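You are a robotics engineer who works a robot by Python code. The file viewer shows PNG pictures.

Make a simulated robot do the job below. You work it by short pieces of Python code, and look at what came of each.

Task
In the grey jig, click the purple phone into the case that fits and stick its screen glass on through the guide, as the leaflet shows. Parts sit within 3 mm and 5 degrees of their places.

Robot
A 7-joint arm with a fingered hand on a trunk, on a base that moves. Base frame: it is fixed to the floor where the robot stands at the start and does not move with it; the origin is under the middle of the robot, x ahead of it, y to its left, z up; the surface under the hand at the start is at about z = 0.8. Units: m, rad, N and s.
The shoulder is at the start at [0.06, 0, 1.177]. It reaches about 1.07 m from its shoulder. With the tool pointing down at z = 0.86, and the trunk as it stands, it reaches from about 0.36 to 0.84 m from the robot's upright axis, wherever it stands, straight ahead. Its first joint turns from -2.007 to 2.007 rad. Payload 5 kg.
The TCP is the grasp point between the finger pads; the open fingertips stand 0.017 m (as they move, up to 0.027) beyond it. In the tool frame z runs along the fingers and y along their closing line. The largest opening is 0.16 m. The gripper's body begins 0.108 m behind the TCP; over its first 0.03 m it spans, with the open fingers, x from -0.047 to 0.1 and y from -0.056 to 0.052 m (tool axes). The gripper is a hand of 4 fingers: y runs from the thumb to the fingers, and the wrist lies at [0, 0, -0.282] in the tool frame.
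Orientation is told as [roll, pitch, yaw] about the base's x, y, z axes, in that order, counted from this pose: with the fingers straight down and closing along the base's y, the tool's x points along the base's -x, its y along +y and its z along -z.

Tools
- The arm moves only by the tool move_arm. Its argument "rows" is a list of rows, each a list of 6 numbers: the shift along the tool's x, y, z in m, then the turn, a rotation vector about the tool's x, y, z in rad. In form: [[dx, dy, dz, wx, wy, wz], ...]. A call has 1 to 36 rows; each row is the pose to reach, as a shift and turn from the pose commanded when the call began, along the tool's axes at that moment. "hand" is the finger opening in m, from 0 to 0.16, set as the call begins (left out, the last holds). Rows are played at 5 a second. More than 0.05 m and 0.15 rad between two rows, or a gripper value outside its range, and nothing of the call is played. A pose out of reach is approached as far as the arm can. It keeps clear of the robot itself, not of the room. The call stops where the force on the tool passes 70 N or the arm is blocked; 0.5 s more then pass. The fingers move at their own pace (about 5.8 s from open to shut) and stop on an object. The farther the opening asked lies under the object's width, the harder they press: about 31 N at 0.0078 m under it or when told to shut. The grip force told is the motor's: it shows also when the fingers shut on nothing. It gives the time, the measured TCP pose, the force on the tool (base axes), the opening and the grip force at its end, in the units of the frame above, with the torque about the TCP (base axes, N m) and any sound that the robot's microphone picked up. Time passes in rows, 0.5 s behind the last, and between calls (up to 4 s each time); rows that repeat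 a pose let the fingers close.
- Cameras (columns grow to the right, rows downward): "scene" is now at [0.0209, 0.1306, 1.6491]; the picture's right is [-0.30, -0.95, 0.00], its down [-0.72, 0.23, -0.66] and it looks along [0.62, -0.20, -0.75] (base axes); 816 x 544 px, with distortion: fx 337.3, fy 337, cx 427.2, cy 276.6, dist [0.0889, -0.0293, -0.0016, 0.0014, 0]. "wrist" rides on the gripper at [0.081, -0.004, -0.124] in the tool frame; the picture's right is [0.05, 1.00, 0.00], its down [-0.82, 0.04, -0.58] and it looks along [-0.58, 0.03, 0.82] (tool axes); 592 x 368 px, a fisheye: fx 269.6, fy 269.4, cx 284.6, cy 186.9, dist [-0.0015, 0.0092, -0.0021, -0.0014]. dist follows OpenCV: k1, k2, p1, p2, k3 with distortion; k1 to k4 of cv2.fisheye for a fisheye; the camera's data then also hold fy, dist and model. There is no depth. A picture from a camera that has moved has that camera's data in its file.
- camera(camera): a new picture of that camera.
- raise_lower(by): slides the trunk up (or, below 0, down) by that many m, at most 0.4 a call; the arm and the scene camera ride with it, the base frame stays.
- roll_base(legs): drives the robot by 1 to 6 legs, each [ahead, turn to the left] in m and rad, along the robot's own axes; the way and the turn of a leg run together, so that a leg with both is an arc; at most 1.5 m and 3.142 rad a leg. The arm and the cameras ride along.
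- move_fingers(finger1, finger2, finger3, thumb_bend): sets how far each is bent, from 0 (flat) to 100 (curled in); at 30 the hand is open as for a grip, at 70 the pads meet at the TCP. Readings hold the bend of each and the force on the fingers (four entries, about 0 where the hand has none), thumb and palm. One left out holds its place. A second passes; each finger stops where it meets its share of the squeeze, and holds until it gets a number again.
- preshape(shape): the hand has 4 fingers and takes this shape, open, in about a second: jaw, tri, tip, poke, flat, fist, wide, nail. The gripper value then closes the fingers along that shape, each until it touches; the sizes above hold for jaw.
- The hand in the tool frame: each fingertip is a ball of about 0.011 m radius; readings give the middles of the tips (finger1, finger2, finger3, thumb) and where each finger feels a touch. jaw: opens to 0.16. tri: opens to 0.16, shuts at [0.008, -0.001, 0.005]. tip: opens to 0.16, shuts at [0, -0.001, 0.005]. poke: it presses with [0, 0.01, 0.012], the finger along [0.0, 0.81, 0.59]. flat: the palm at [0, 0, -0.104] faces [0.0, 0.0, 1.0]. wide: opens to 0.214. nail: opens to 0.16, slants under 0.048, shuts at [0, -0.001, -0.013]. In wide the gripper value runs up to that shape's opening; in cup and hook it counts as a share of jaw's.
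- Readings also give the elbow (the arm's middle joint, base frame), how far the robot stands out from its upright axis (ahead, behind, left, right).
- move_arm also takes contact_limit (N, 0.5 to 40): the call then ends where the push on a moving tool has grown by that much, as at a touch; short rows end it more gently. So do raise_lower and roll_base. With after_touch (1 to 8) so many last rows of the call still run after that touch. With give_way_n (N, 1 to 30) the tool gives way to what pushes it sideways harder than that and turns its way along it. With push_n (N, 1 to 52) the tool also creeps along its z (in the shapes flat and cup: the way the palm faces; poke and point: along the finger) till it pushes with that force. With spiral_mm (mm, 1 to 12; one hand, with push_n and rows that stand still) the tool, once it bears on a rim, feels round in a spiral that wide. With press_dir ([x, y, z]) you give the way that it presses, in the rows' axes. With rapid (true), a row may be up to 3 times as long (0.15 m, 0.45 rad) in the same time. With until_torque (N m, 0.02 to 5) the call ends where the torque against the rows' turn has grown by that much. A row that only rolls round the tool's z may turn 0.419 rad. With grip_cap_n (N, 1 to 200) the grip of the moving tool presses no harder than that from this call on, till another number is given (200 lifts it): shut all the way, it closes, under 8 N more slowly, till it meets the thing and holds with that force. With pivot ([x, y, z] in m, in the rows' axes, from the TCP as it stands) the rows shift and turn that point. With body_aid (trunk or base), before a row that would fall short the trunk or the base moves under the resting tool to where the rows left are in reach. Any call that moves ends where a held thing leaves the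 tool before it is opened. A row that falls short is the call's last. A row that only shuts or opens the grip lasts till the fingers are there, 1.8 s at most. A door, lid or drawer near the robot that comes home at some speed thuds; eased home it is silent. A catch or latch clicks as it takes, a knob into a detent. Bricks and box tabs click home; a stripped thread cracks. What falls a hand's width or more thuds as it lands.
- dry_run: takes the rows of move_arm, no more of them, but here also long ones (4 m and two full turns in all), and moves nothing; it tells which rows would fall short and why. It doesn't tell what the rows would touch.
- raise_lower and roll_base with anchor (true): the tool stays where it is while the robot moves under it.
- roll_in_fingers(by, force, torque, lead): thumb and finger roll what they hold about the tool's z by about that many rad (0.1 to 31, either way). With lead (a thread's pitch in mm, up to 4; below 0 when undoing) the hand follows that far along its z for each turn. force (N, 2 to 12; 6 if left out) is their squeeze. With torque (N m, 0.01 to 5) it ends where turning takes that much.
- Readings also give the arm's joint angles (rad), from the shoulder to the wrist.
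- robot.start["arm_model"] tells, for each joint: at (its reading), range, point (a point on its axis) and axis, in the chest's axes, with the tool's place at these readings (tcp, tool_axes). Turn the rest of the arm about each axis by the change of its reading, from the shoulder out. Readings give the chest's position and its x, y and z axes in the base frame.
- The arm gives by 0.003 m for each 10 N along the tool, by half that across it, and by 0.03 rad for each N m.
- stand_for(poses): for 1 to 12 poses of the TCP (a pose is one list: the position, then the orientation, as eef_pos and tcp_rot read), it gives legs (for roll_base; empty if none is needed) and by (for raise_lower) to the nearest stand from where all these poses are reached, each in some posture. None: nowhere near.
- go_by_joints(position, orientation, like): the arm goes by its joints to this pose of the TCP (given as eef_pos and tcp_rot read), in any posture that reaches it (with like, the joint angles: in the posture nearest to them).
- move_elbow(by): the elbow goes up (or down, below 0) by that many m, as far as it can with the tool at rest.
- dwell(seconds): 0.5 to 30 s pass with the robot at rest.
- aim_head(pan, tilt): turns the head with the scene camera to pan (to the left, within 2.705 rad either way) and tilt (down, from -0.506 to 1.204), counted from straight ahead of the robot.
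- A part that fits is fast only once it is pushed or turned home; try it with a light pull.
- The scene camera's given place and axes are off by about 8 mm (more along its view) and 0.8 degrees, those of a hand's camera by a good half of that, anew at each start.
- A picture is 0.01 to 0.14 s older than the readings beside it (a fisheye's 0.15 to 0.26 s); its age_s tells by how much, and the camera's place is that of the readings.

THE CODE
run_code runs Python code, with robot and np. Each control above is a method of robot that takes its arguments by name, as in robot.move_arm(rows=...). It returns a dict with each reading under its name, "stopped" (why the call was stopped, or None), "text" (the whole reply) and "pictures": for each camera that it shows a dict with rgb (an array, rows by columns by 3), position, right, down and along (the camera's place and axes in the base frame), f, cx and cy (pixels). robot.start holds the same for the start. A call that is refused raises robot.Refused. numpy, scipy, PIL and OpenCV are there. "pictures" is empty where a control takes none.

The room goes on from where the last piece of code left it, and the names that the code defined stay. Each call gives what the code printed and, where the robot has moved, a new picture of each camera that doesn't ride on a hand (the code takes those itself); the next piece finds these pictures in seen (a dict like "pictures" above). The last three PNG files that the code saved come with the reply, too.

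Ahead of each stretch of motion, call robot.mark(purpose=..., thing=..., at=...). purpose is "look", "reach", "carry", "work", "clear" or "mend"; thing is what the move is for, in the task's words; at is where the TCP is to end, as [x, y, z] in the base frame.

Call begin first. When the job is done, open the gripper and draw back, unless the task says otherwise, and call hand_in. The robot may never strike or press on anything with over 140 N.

Request:
begin()

```text
The code runs in /workdir/runs/start0.
time_s: 0.0
eef_pos: [0.5441, -0.3156, 1.1276]
tcp_rot: [0.001, 0.001, 0.0]
contact_force: [-0.6, -0.3, 0.7]
moment: [-0.04, -0.01, 0.0]
finger_gap: 0.1601
grasp_force: 0.0
shape: jaw
bend: [30.0, 30.0, 30.0, 30.0]
finger forces: [0.0, 0.0, 0.2, 0.0, 0.0, 0.1]
fingertips: [[0.0305, 0.0897, 0.0067], [0.0005, 0.0901, 0.0072], [-0.0301, 0.0901, 0.0073], [0.0001, -0.0922, 0.0037]]
joint angles: [0.756, 0.436, 0.239, 1.506, -0.518, 1.436, -2.484]
elbow: [0.2104, -0.128, 1.511]
trunk travel left (down, up): [-0.786, 0.204]
robot x, y, heading: [0.0016, -0.003, -0.0]
stands out: [0.611, 0.302, 0.345, 0.424]
chest position: [0.0015, -0.0002, 1.1759]
chest axes: [[1.0, 0.0, -0.0001], [0.0, 1.0, 0.0], [0.0001, 0.0, 1.0]]
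head pan, tilt: [-0.309, 0.855]
at 0 s; pictures: scene
```

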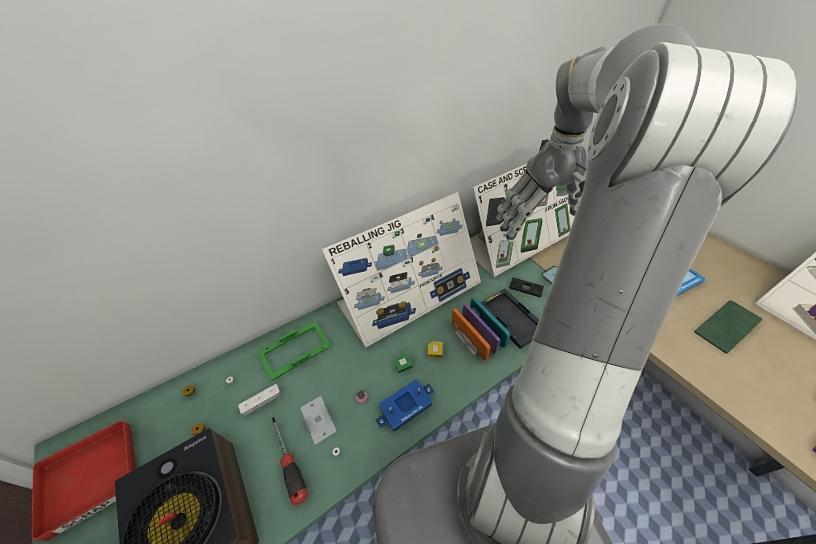

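```python
from PIL import Image
import cv2, json
def save(p,name,scale=1,crop=None):
    im=Image.fromarray(p['rgb'] if isinstance(p,dict) else p)
    if crop: im=im.crop(crop)
    if scale!=1: im=im.resize((int(im.width*scale),int(im.height*scale)),Image.LANCZOS)
    im.save(name)
print(robot.start.keys())
print(robot.start['arm_model'])
w=robot.camera(camera='wrist'); s=robot.camera(camera='scene')
print(w['text'])
W0=w['pictures']['wrist']; S0=s['pictures']['scene']
print({k:v for k,v in W0.items() if k!='rgb'});print({k:v for k,v in S0.items() if k!='rgb'})
save(W0,'w.png',2.5); save(S0,'s.png',4,(400,150,680,380))
```

```text
dict_keys(['stopped', 'text', 'time_s', 'eef_pos', 'tcp_rot', 'contact_force', 'moment', 'finger_gap', 'grasp_force', 'shape', 'bend', 'finger forces', 'fingertips', 'joint angles', 'elbow', 'trunk travel left (down, up)', 'robot x, y, heading', 'stands out', 'chest position', 'chest axes', 'head pan, tilt', 'pictures', 'arm_model'])
{'at': [0.75485, 0.43546, 0.23859, 1.50674, -0.51854, 1.43588, -2.48273], 'range': [[-1.95477, 1.95477], [-0.31416, 2.70526], [-2.56563, 2.56563], [0.03491, 2.56563], [-2.86234, 2.86234], [-2.86234, 2.86234], [-3.00197, 3.00197]], 'point': [[0.0599, 0.0001, -0.0999], [0.0599, 0.0001, 0.0001], [0.0956, -0.0335, 0.1053], [0.2106, -0.1288, 0.3346], [0.324, -0.1956, 0.3273], [0.5437, -0.3157, 0.2335], [0.5437, -0.3157, 0.1635]], 'axis': [[0.0001, 0.0, -1.0], [0.6852, 0.7283, 0.0], [0.3072, -0.289, 0.9067], [0.5097, 0.8546, 0.0997], [0.8217, -0.4491, -0.3509], [0.6848, 0.53, -0.5001], [0.0001, -0.0001, -1.0]], 'slides': [False, False, False, False, False, False, False], 'tcp': [0.5437, -0.3157, -0.0482], 'tool_axes': [[-1.0, 0.0001, -0.0001], [0.0001, 1.0, -0.0001], [0.0001, -0.0001, -1.0]]}
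taken
{'position': array([ 0.4623, -0.3199,  1.2514]), 'right': array([-5.110e-02,  9.987e-01, -4.000e-04]), 'down': array([0.8159, 0.042 , 0.5767]), 'along': array([ 0.5759,  0.0292, -0.817 ]), 'f': 269.6, 'cx': 284.6, 'cy': 186.9, 'fy': 269.4, 'dist': array([-0.0015,  0.0092, -0.0021, -0.0014]), 'model': 'fisheye', 'age_s': 0.217}
{'position': array([0.0209, 0.1306, 1.6491]), 'right': array([-0.3045, -0.9525,  0.    ]), 'down': array([-0.7187,  0.2298, -0.6562]), 'along': array([ 0.625 , -0.1998, -0.7546]), 'f': 337.3, 'cx': 427.2, 'cy': 276.6, 'fy': 337.0, 'dist': array([ 0.0889, -0.0293, -0.0016,  0.0014,  0.    ]), 'model': 'radial', 'age_s': 0.028}
at 0 s; pictures: w.png, s.png
```

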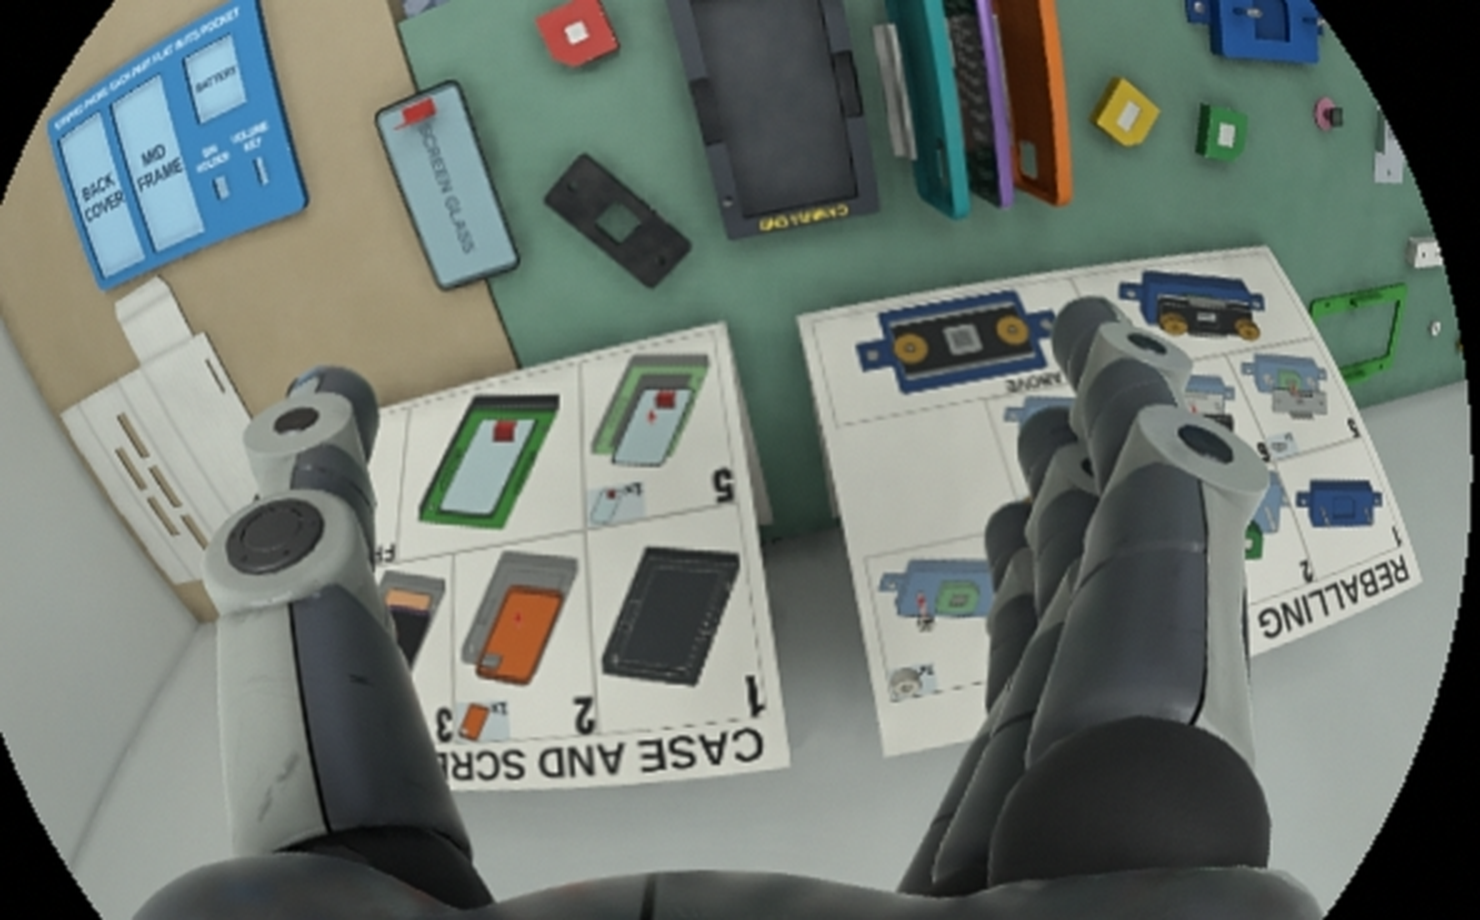

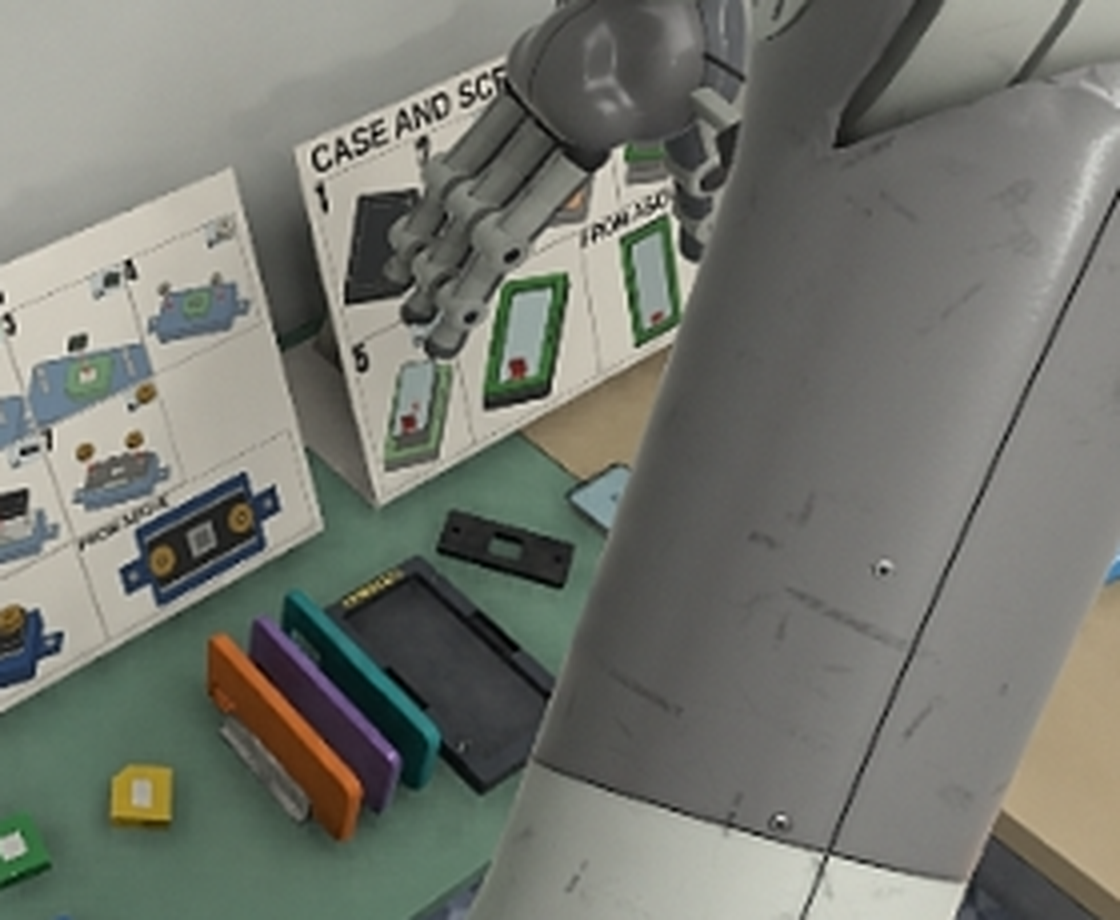

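```python
from scipy.spatial.transform import Rotation as Rot
def K(p): return np.array([[p['f'],0,p['cx']],[0,p.get('fy',p['f']),p['cy']],[0,0,1.]])
def Rc(p): return np.array([p['right'],p['down'],p['along']]).T
def proj(p,X):
    X=np.atleast_2d(np.array(X,float)); c=(X-p['position'])@Rc(p)
    if p['model']=='fisheye':
        r=np.hypot(c[:,0],c[:,1]); th=np.arctan2(r,c[:,2]); k=p['dist']
        td=th*(1+k[0]*th**2+k[1]*th**4+k[2]*th**6+k[3]*th**8)
        x=c[:,0]/np.maximum(r,1e-12)*td; y=c[:,1]/np.maximum(r,1e-12)*td
    else:
        x0=c[:,0]/c[:,2]; y0=c[:,1]/c[:,2]; k1,k2,p1,p2,k3=p['dist']; r2=x0*x0+y0*y0
        s=1+k1*r2+k2*r2*r2+k3*r2**3
        x=x0*s+2*p1*x0*y0+p2*(r2+2*x0*x0); y=y0*s+p1*(r2+2*y0*y0)+2*p2*x0*y0
    return np.c_[p['f']*x+p['cx'],p['fy']*y+p['cy']]
def ray(p,uv):
    uv=np.atleast_2d(np.array(uv,float))
    if p['model']=='fisheye':
        x=(uv[:,0]-p['cx'])/p['f']; y=(uv[:,1]-p['cy'])/p['fy']; td=np.hypot(x,y); th=td.copy(); k=p['dist']
        for _ in range(20): th=td/(1+k[0]*th**2+k[1]*th**4+k[2]*th**6+k[3]*th**8)
        d=np.c_[np.sin(th)*x/np.maximum(td,1e-12),np.sin(th)*y/np.maximum(td,1e-12),np.cos(th)]
    else:
        n=cv2.undistortPoints(uv.reshape(-1,1,2),K(p),np.array(p['dist'])).reshape(-1,2)
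        d=np.c_[n,np.ones(len(n))]; d/=np.linalg.norm(d,axis=1)[:,None]
    return d@Rc(p).T
def onz(p,uv,z):
    d=ray(p,uv); t=(z-p['position'][2])/d[:,2]; return p['position']+d*t[:,None]
def tri(obs):
    A=np.zeros((3,3)); b=np.zeros(3)
    for p,uv in obs:
        d=ray(p,uv)[0]; M=np.eye(3)-np.outer(d,d); A+=M; b+=M@p['position']
    X=np.linalg.solve(A,b)
    return X,[np.round(proj(p,X)[0]-uv,1) for p,uv in obs]
def view(p,at,fov=30,size=(1000,800),up=(0,0,1),interp=cv2.INTER_CUBIC):
    a=np.array(at,float)-p['position']; a/=np.linalg.norm(a)
    r=np.cross(a,up); r/=np.linalg.norm(r); d=np.cross(a,r)
    f=size[0]/2/np.tan(np.radians(fov/2))
    u,v=np.meshgrid(np.arange(size[0]),np.arange(size[1]))
    D=a+((u-size[0]/2)/f)[...,None]*r+((v-size[1]/2)/f)[...,None]*d
    m=proj(p,p['position']+D.reshape(-1,3)).reshape(size[1],size[0],2).astype(np.float32)
    im=cv2.remap(p['rgb'],m[...,0],m[...,1],interp)
    return dict(rgb=im,position=p['position'],right=r,down=d,along=a,f=f,fy=f,cx=size[0]/2,cy=size[1]/2,dist=np.zeros(5),model='radial')
def avg(cam,n=6):
    ps=[robot.camera(camera=cam)['pictures'][cam] for _ in range(n)]
    p=dict(ps[-1]); p['rgb']=np.clip(np.mean([q['rgb'].astype(float) for q in ps],0)+.5,0,255).astype(np.uint8); return p
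np.set_printoptions(precision=4,suppress=True,linewidth=160)
W0=avg('wrist');S0=avg('scene')
at=W0['position']+ray(W0,[230,230])[0]*.5
save(view(W0,at,50,(1300,1000)),'a.png')
save(view(W0,W0['position']+ray(W0,[340,45])[0],50,(1300,700),up=(1,0,0)),'b.png')
save(S0,'c.png',8,(240,300,360,430))
print(tri([(W0,[730/2.5,238/2.5]),(S0,[400+420/4,150+557/4])]))
print(tri([(W0,[1126/2.5,117/2.5]),(S0,[400+141/4,150+793/4])]))
print(tri([(W0,[725/2.5,322/2.5]),(S0,[400+379/4,150+507/4])]))
print(tri([(W0,[798/2.5,314/2.5]),(S0,[400+323/4,150+530/4])]))
```

```text
(array([ 0.5807, -0.3025,  0.8247]), [array([-0.3, -0.5]), array([-0.2, -0.2])])
(array([ 0.4575, -0.0316,  0.8123]), [array([-0.2, -0.5]), array([-0.3, -0.2])])
(array([ 0.6463, -0.3012,  0.8123]), [array([-0. , -0.2]), array([-0.1, -0.1])])
(array([ 0.6391, -0.2496,  0.809 ]), [array([0.1, 0.2]), array([0.1, 0.1])])
at 0 s; pictures: a.png, b.png, c.png
```

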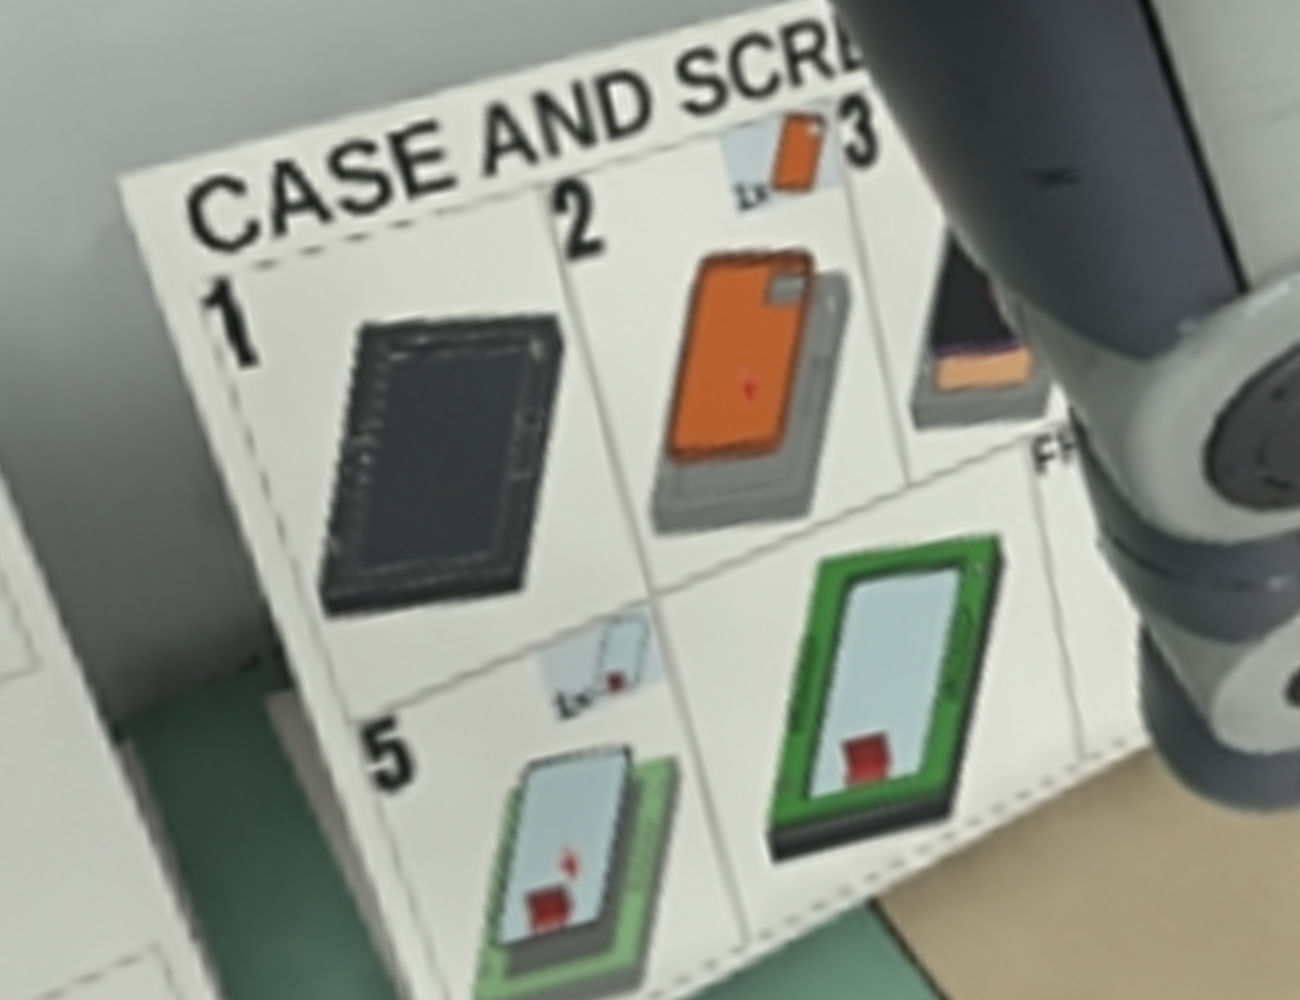

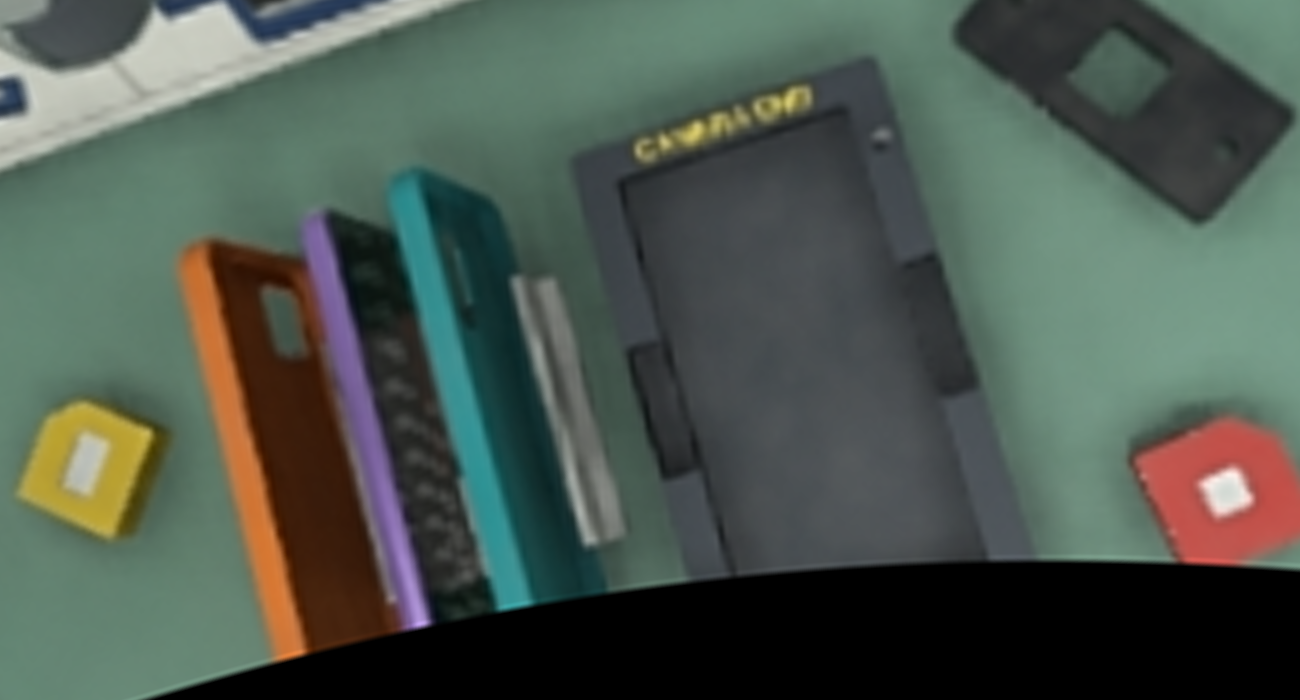

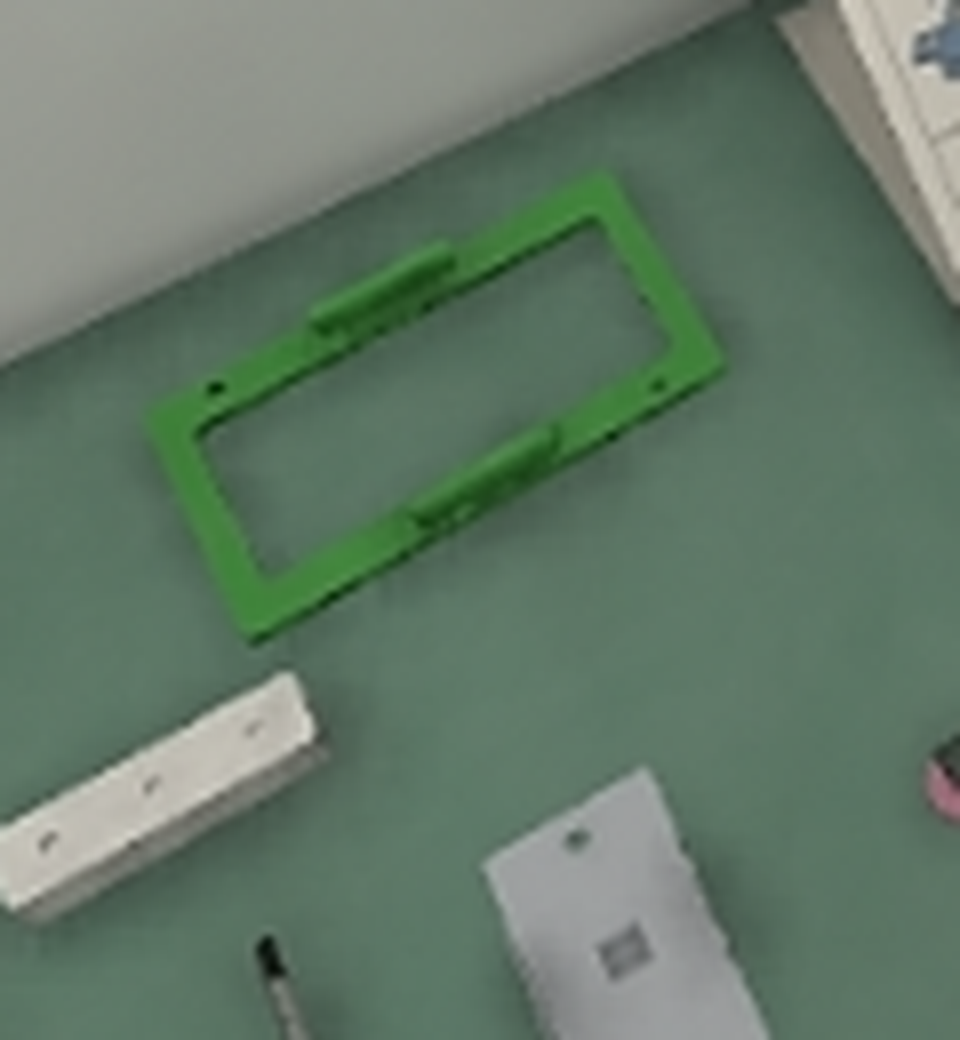

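```python
def top(p,z,xr,yr,res=0.0005,grid=0.02,lab=True):
    xs=np.arange(xr[1],xr[0],-res); ys=np.arange(yr[1],yr[0],-res)
    Y,X=np.meshgrid(ys,xs)
    m=proj(p,np.c_[X.ravel(),Y.ravel(),np.full(X.size,z)]).reshape(*X.shape,2).astype(np.float32)
    im=cv2.remap(p['rgb'],m[...,0],m[...,1],cv2.INTER_CUBIC).copy()
    if grid:
        ov=im.copy()
        for x in np.arange(np.ceil(xr[0]/grid)*grid,xr[1],grid):
            r=int(round((xr[1]-x)/res)); cv2.line(ov,(0,r),(im.shape[1],r),(255,255,255),1); cv2.putText(im,'%.2f'%x,(2,r-2),0,.4,(255,255,0),1);cv2.putText(ov,'%.2f'%x,(2,r-2),0,.4,(255,255,0),1)
        for y in np.arange(np.ceil(yr[0]/grid)*grid,yr[1],grid):
            c=int(round((yr[1]-y)/res)); cv2.line(ov,(c,0),(c,im.shape[0]),(255,255,255),1); cv2.putText(im,'%.2f'%y,(c+2,12),0,.4,(255,255,0),1);cv2.putText(ov,'%.2f'%y,(c+2,12),0,.4,(255,255,0),1)
        im=cv2.addWeighted(im,.78,ov,.22,0)
    return im
save(top(S0,0.803,(0.2,0.9),(-0.7,0.6),0.001,0.05),'a.png')
save(top(W0,0.803,(0.35,0.75),(-0.65,0.05),0.0005,0.05),'b.png')
save(view(S0,[0.49,-0.17,0.83],20,(1200,1000)),'c.png')
```

```text
at 0 s; pictures: a.png, b.png, c.png
```

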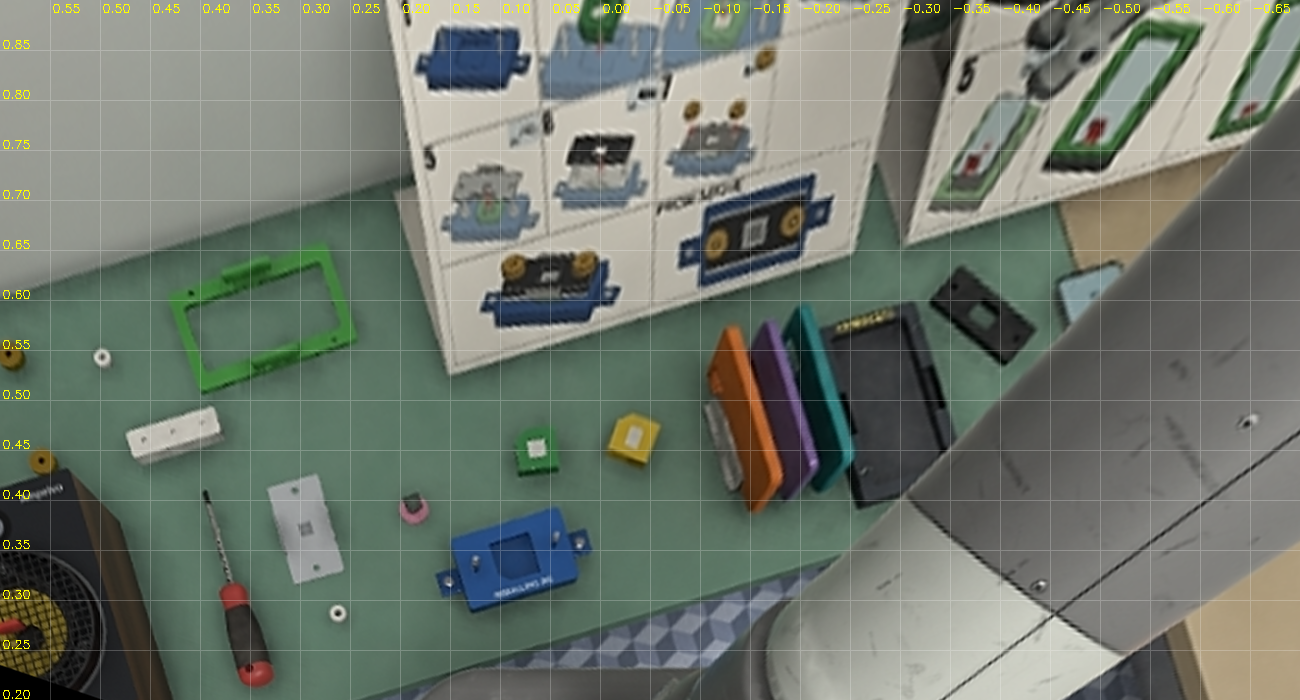

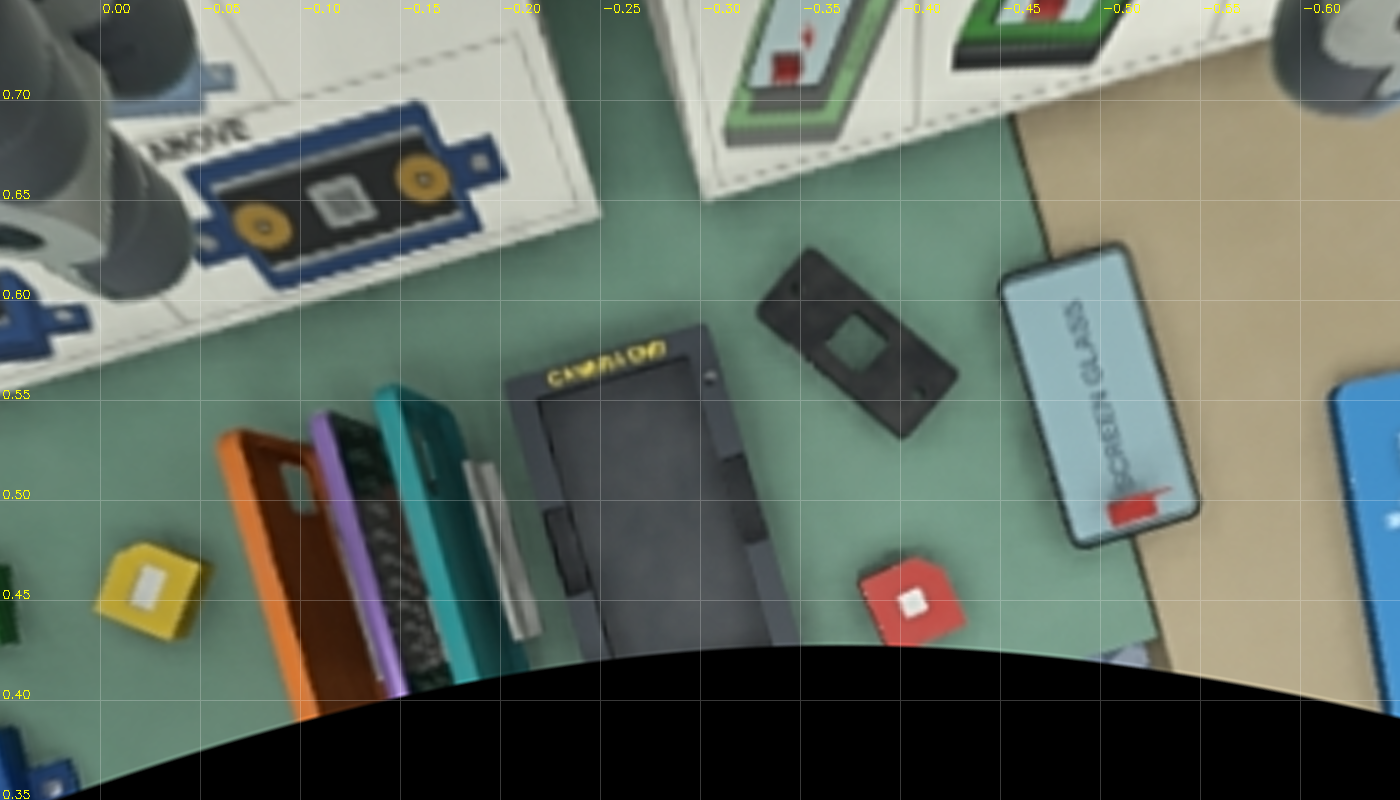

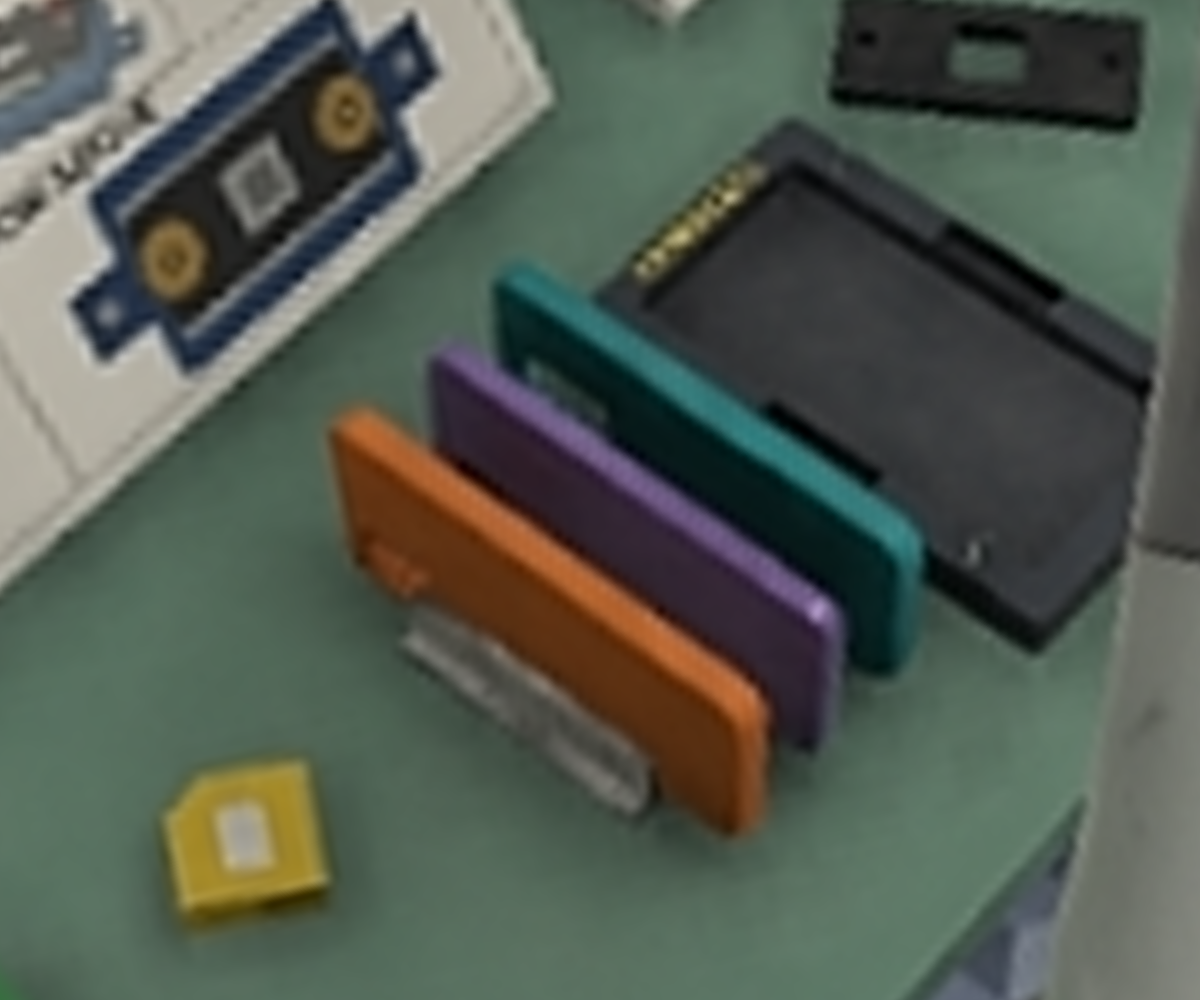

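```python
R0=np.diag([-1.,1,-1])
def Rof(r): return Rot.from_euler('xyz',r['tcp_rot']).as_matrix()@R0
def rpy(R): return Rot.from_matrix(R@R0).as_euler('xyz')
TH=np.radians(15); U=np.array([np.cos(TH),np.sin(TH),0]); V=np.array([-np.sin(TH),np.cos(TH),0]); Z=np.array([0,0,1.])
def Ryaw(deg,lean=0,ax=None):
    # lean>0: wrist goes toward -V
    ax=U if ax is None else ax
    return Rot.from_rotvec(ax*np.radians(lean)).as_matrix()@Rot.from_euler('z',deg,degrees=True).as_matrix()@R0
last=robot.start
cmd=[np.array(last['eef_pos']),Ryaw(0)]
def rows_of(poses,base=None):
    p0,Q=base or cmd
    return [list(map(float,np.r_[Q.T@(p-p0),Rot.from_matrix(Q.T@R).as_rotvec()])) for p,R in poses]
from scipy.spatial.transform import Slerp
from scipy.ndimage import gaussian_filter1d
def path(wps,step=0.03,astep=0.12,base=None,ease=True,blend=0.0):
    P=[base or cmd]+list(wps)
    c=[0]
    for a,b in zip(P[:-1],P[1:]):
        c.append(c[-1]+max(np.linalg.norm(b[0]-a[0])/step,Rot.from_matrix(a[1].T@b[1]).magnitude()/astep,1e-3))
    c=np.array(c); L=c[-1]
    if ease:
        n=int(np.ceil(L+2)); w=np.ones(n); 
        for i,f in enumerate([.35,.7]):
            if n>2*i: w[i]=min(w[i],f); w[-1-i]=min(w[-1-i],f)
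    else:
        n=int(np.ceil(L)); w=np.ones(n)
    s=np.minimum(np.cumsum(w)/w.sum()*L,L)
    sl=Slerp(c,Rot.from_matrix([q[1] for q in P])); pp=np.array([q[0] for q in P])
    def pos(t): return np.array([np.interp(t,c,pp[:,k]) for k in range(3)])
    out=[]
    for t in s:
        h=min(blend,t,L-t)
        out.append((np.mean([pos(t+e) for e in np.linspace(-h,h,9)],0),sl(t).as_matrix()))
    return out
LOG=[]
def show(r):
    print('t',r['time_s'],'stop',r['stopped'],'pos',r['eef_pos'],'rot',r['tcp_rot'],'F',r['contact_force'],'M',r['moment'],'gap',r['finger_gap'],'grip',r['grasp_force'],'ff',r['finger forces'],'q',r['joint angles'])
    ex=[l for l in r['text'].split('\n') if l.split(':')[0] not in robot.start]
    if ex: print('   ',ex)
def play(poses,**kw):
    global last,cmd
    r=robot.move_arm(rows=rows_of(poses),**kw); last=r; LOG.append(r)
    if r['stopped'] or any(k in kw for k in('push_n','give_way_n')): cmd=[np.array(r['eef_pos']),Rof(r)]
    else: cmd=[poses[-1][0].copy(),poses[-1][1].copy()]
    show(r); return r
PIC={}
def snap(name,n=5):
    p=avg('wrist',n); p['tcp']=np.array(last['eef_pos']); p['R']=Rof(last); p['tips']=np.array(last['fingertips']); p['cmd']=[cmd[0].copy(),cmd[1].copy()]; PIC[name]=p; return p
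def uvz(X): X=np.array(X); return np.stack([X@U,X@V,X@Z],-1)
def B(u,v,z): return u*U+v*V+z*Z
vs=view(S0,[0.49,-0.17,0.83],20,(1200,1000)); vw=view(W0,W0['position']+ray(W0,[340,45])[0],50,(1300,700),up=(1,0,0))
for n,a,b in [('orange far top',(350,415),(196,252)),('phone far top',(448,350),(316,220)),('teal',(513,270),(405,180)),('jig FR',(793,118),(873,57)),('pocket FR',(795,160),(846,107))]:
    X,e=tri([(vs,a),(vw,b)]); print(n,X,uvz(X),e)
print(uvz(onz(vs,[(750,705),(825,605),(900,530)],0.885)))
wp=[(np.array([0.53,-0.32,1.08]),Ryaw(-45)),(np.array([0.50,-0.29,1.03]),Ryaw(-150)),(np.array([0.47,-0.22,0.99]),Ryaw(-255,15)),(np.array([0.455,-0.11,0.865]),Ryaw(-255,45)),(np.array([0.455,-0.11,0.97]),Ryaw(-255,45)),(np.array([0.47,-0.25,0.83]),Ryaw(-255,-30))]
print(robot.dry_run(rows=rows_of(wp))['text'])
```

```text
orange far top [ 0.5204 -0.1086  0.8815] [ 0.4746 -0.2396  0.8815] [array([4.5, 3.1]), array([-3.1, -4.3])]
phone far top [ 0.5287 -0.1445  0.877 ] [ 0.4733 -0.2764  0.877 ] [array([2.2, 1.4]), array([-1.5, -2.1])]
teal [ 0.539  -0.1733  0.8821] [ 0.4758 -0.3069  0.8821] [array([4.2, 2.7]), array([-2.9, -4.2])]
jig FR [ 0.5826 -0.303   0.8246] [ 0.4844 -0.4434  0.8246] [array([2.3, 1.1]), array([-1.6, -2.2])]
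pocket FR [ 0.568  -0.2942  0.8241] [ 0.4725 -0.4312  0.8241] [array([3.8, 1.7]), array([-2.6, -3.4])]
[[ 0.3316 -0.2419  0.885 ]
 [ 0.3371 -0.2787  0.885 ]
 [ 0.3377 -0.3107  0.885 ]]
would fall short: row 3, 4, 5, 6 (row 3: joint 7 at its end (1 is at the shoulder); short by 0.014 m and 0.646 rad; another posture of the arm reaches the last pose; with body_aid the robot looks for a place from which the rows are in reach)
fingertips at the last pose, as now bent (base frame): [[0.39, -0.302, 0.84], [0.384, -0.277, 0.825], [0.377, -0.252, 0.81], [0.559, -0.228, 0.827]]
at 0 s; pictures: scene
```

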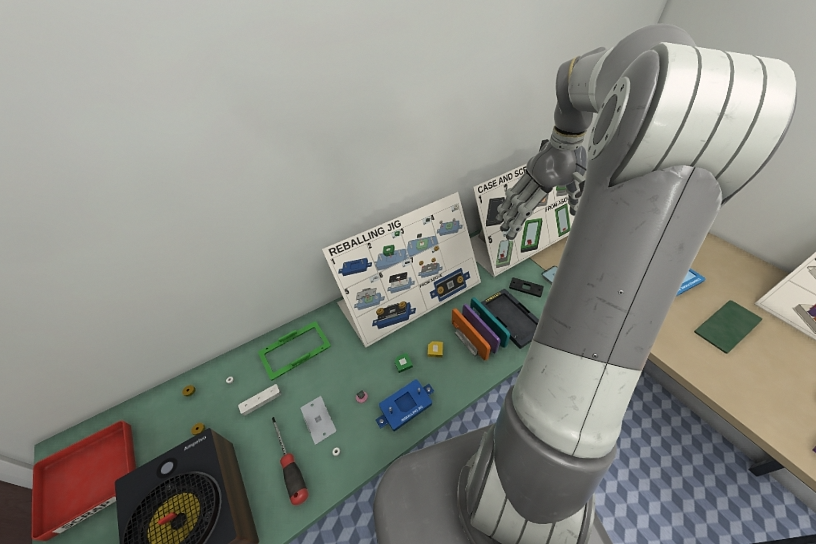

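```python
AM=robot.start['arm_model']
from scipy.optimize import least_squares
def fk(q,chest=None):
    chest=np.array(last['chest position']) if chest is None else chest
    R=np.eye(3); t=np.zeros(3); pts=[]
    for i in range(7):
        a=np.array(AM['axis'][i]); p=np.array(AM['point'][i]); pts.append(R@p+t+chest)
        Ri=Rot.from_rotvec(a/np.linalg.norm(a)*(q[i]-AM['at'][i])).as_matrix()
        t=R@(p-Ri@p)+t; R=R@Ri
    return R@np.array(AM['tcp'])+t+chest,R@np.array(AM['tool_axes']).T,np.array(pts)
def follow(q,poses):
    q=np.array(q,float)
    for p,R in poses:
        def e(q):
            a,b,_=fk(q); return np.r_[p-a,0.3*Rot.from_matrix(R@b.T).as_rotvec()]
        for _ in range(3):
            e0=e(q); J=np.array([(e(q+1e-5*np.eye(7)[i])-e0)/1e-5 for i in range(7)]).T
            q=q-np.linalg.pinv(J)@e0
    return q
q=last['joint angles']; b=cmd
for w_ in wp:
    q=follow(q,path([w_],base=b)); b=list(w_); print(q,fk(q)[2][3])
print(robot.dry_run(rows=[[0,0,0.03,0,0,1.5],[0,0,0.06,0,0,3.0],[0.07,0.09,0.13,0,0,4.45]])['text'])
print(robot.dry_run(rows=rows_of(path(wp[:3],astep=.3,ease=False)))['text'])
```

```text
[ 0.6747  0.4421  0.099   1.6128 -0.4051  1.2827 -1.7058] [ 0.2209 -0.1227  1.5088]
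[ 0.3859  0.4117 -0.2427  1.814  -0.1738  1.089   0.072 ] [ 0.2339 -0.0804  1.5151]
[ 0.1353  0.5204 -0.5703  1.8805  0.1277  1.2828  1.5623] [ 0.2778 -0.0511  1.495 ]
[ 0.3471  0.9022 -0.3126  1.7904  0.2837  1.5405  1.2866] [ 0.3647 -0.1227  1.3862]
[ 0.3278  0.6875 -0.339   1.831   0.1342  1.7076  1.3276] [ 0.317  -0.1009  1.4512]
[-0.2946  0.8158 -0.6331  2.2662  0.7012 -0.0664  2.0857] [0.3587 0.0657 1.4178]
every row is in reach
fingertips at the last pose, as now bent (base frame): [[0.395, -0.278, 0.991], [0.387, -0.249, 0.991], [0.379, -0.22, 0.991], [0.563, -0.202, 0.994]]
would fall short: row 11, 12, 13, 14, 15 (row 11: joint 7 at its end (1 is at the shoulder); short by 0.006 m and 1.85 rad; another posture of the arm reaches the last pose; with body_aid the robot looks for a place from which the rows are in reach)
fingertips at the last pose, as now bent (base frame): [[0.39, -0.27, 0.976], [0.382, -0.242, 0.984], [0.375, -0.214, 0.992], [0.558, -0.195, 0.987]]
at 0 s; pictures: scene
```

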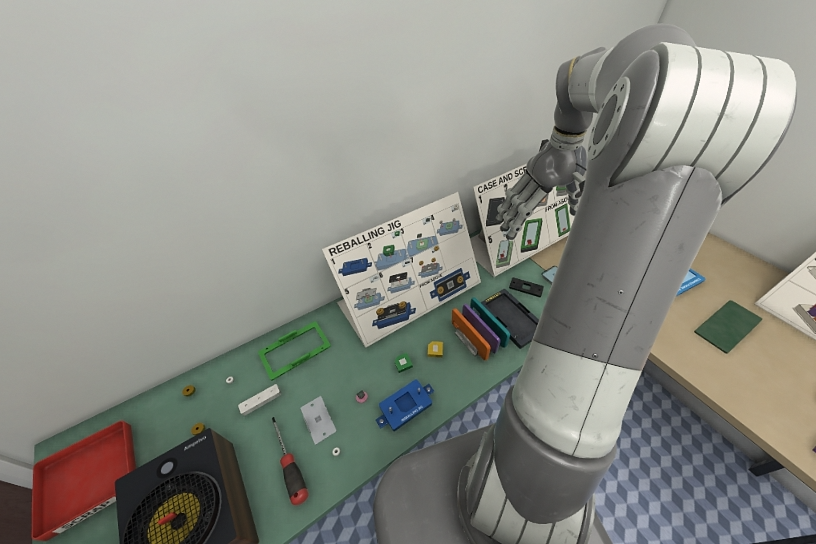

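```python
PIC['W0']=W0; W0['tcp']=np.array(robot.start['eef_pos']); W0['R']=Rof(robot.start); W0['tips']=np.array(robot.start['fingertips'])
robot.mark(purpose='reach',thing='orange case',at=[0.47,-0.22,0.99])
r=play(path([(np.array([0.53,-0.35,1.06]),Ryaw(-50))],astep=.14))
p=snap('W1'); save(p['rgb'][::-1,::-1],'a.png',2.5)
save(view(p,[0.76,-0.48,0.92],60,(1300,1000)),'b.png')
```

```text
t 2.3 stop None pos [0.5298, -0.3506, 1.0595] rot [-0.003, 0.0, -0.875] F [-0.9, 0.4, 0.1] M [0.05, 0.01, 0.0] gap 0.1601 grip 0.1 ff [0.0, 0.1, 0.0, 0.0, 0.0, 0.0] q [0.686, 0.508, 0.063, 1.562, -0.387, 1.264, -1.662]
    ["joints allow a turn about the tool's z of: [6.283, -1.571]"]
at 2 s; pictures: scene, a.png, b.png
```

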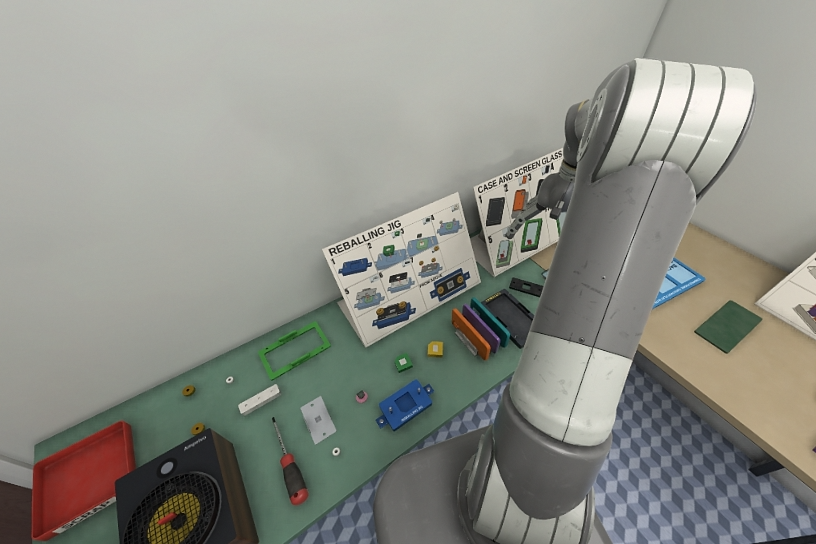

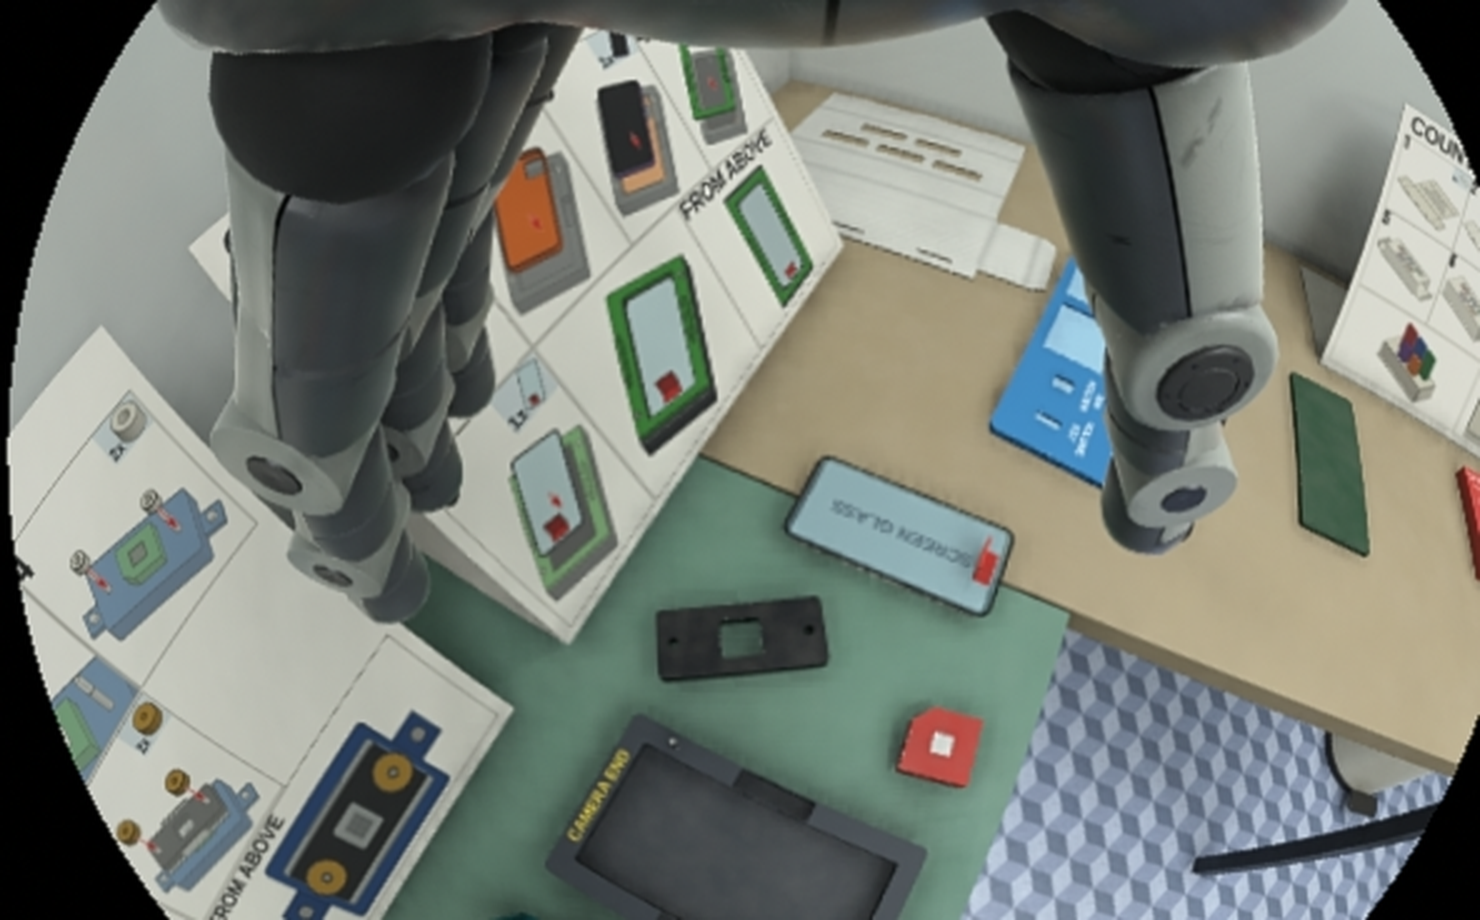

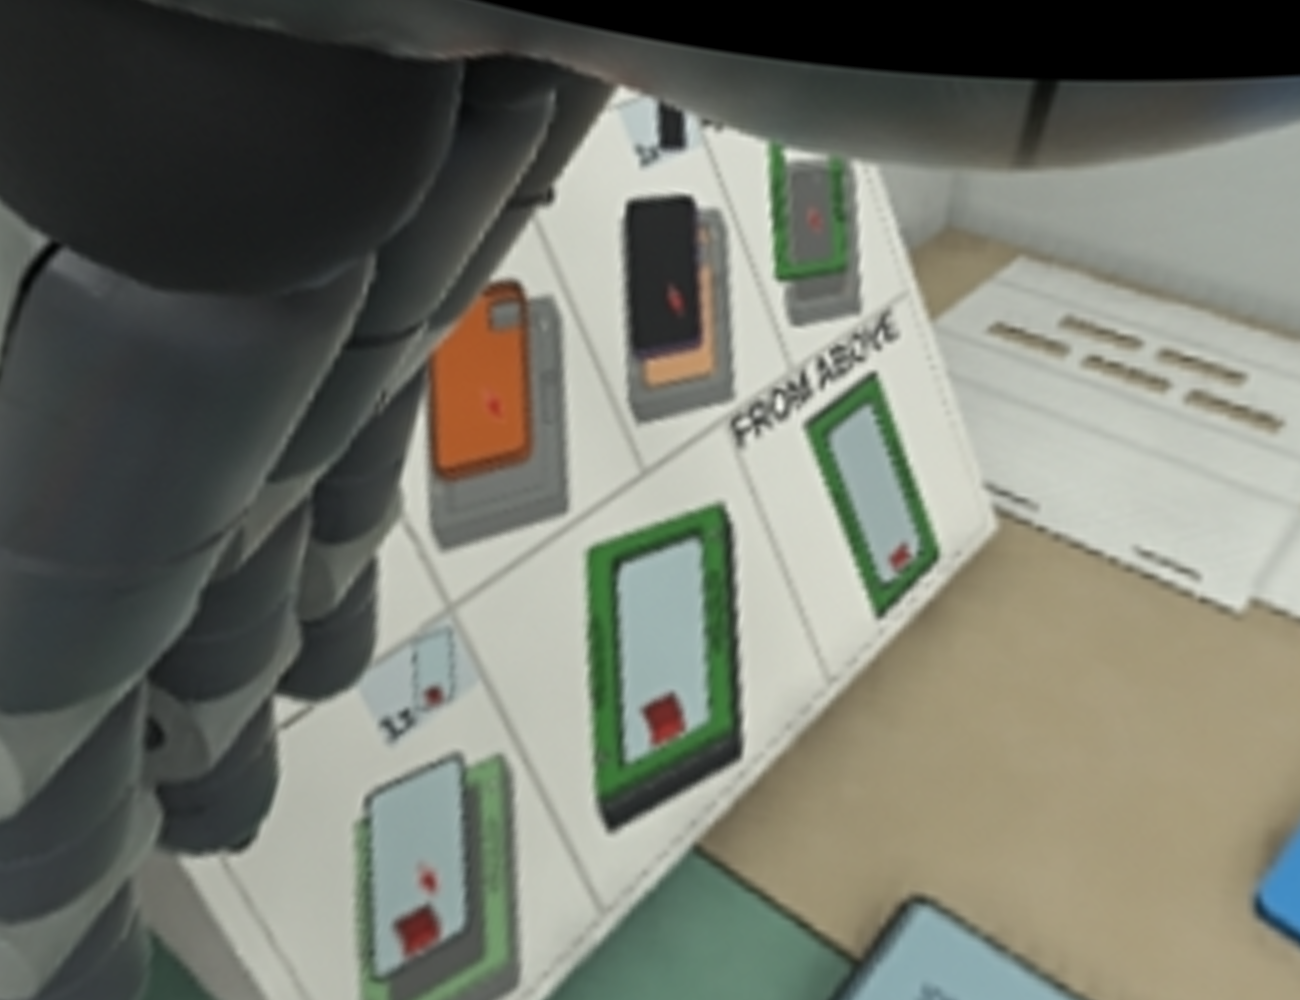

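```python
r=play(path([(np.array([0.485,-0.29,0.975]),Ryaw(-165))],astep=.145))
p=snap('W2'); save(p['rgb'],'a.png',2.5)
```

```text
t 6.0 stop None pos [0.4842, -0.289, 0.9746] rot [-0.005, -0.001, -2.88] F [0.2, -1.2, -0.1] M [0.03, 0.01, -0.01] gap 0.1601 grip 0.0 ff [0.0, 0.0, 0.0, 0.0, 0.1, 0.1] q [0.314, 0.485, -0.349, 1.89, -0.023, 0.941, 0.276]
    ["joints allow a turn about the tool's z of: [4.363, -4.014]"]
at 6 s; pictures: scene, a.png
```

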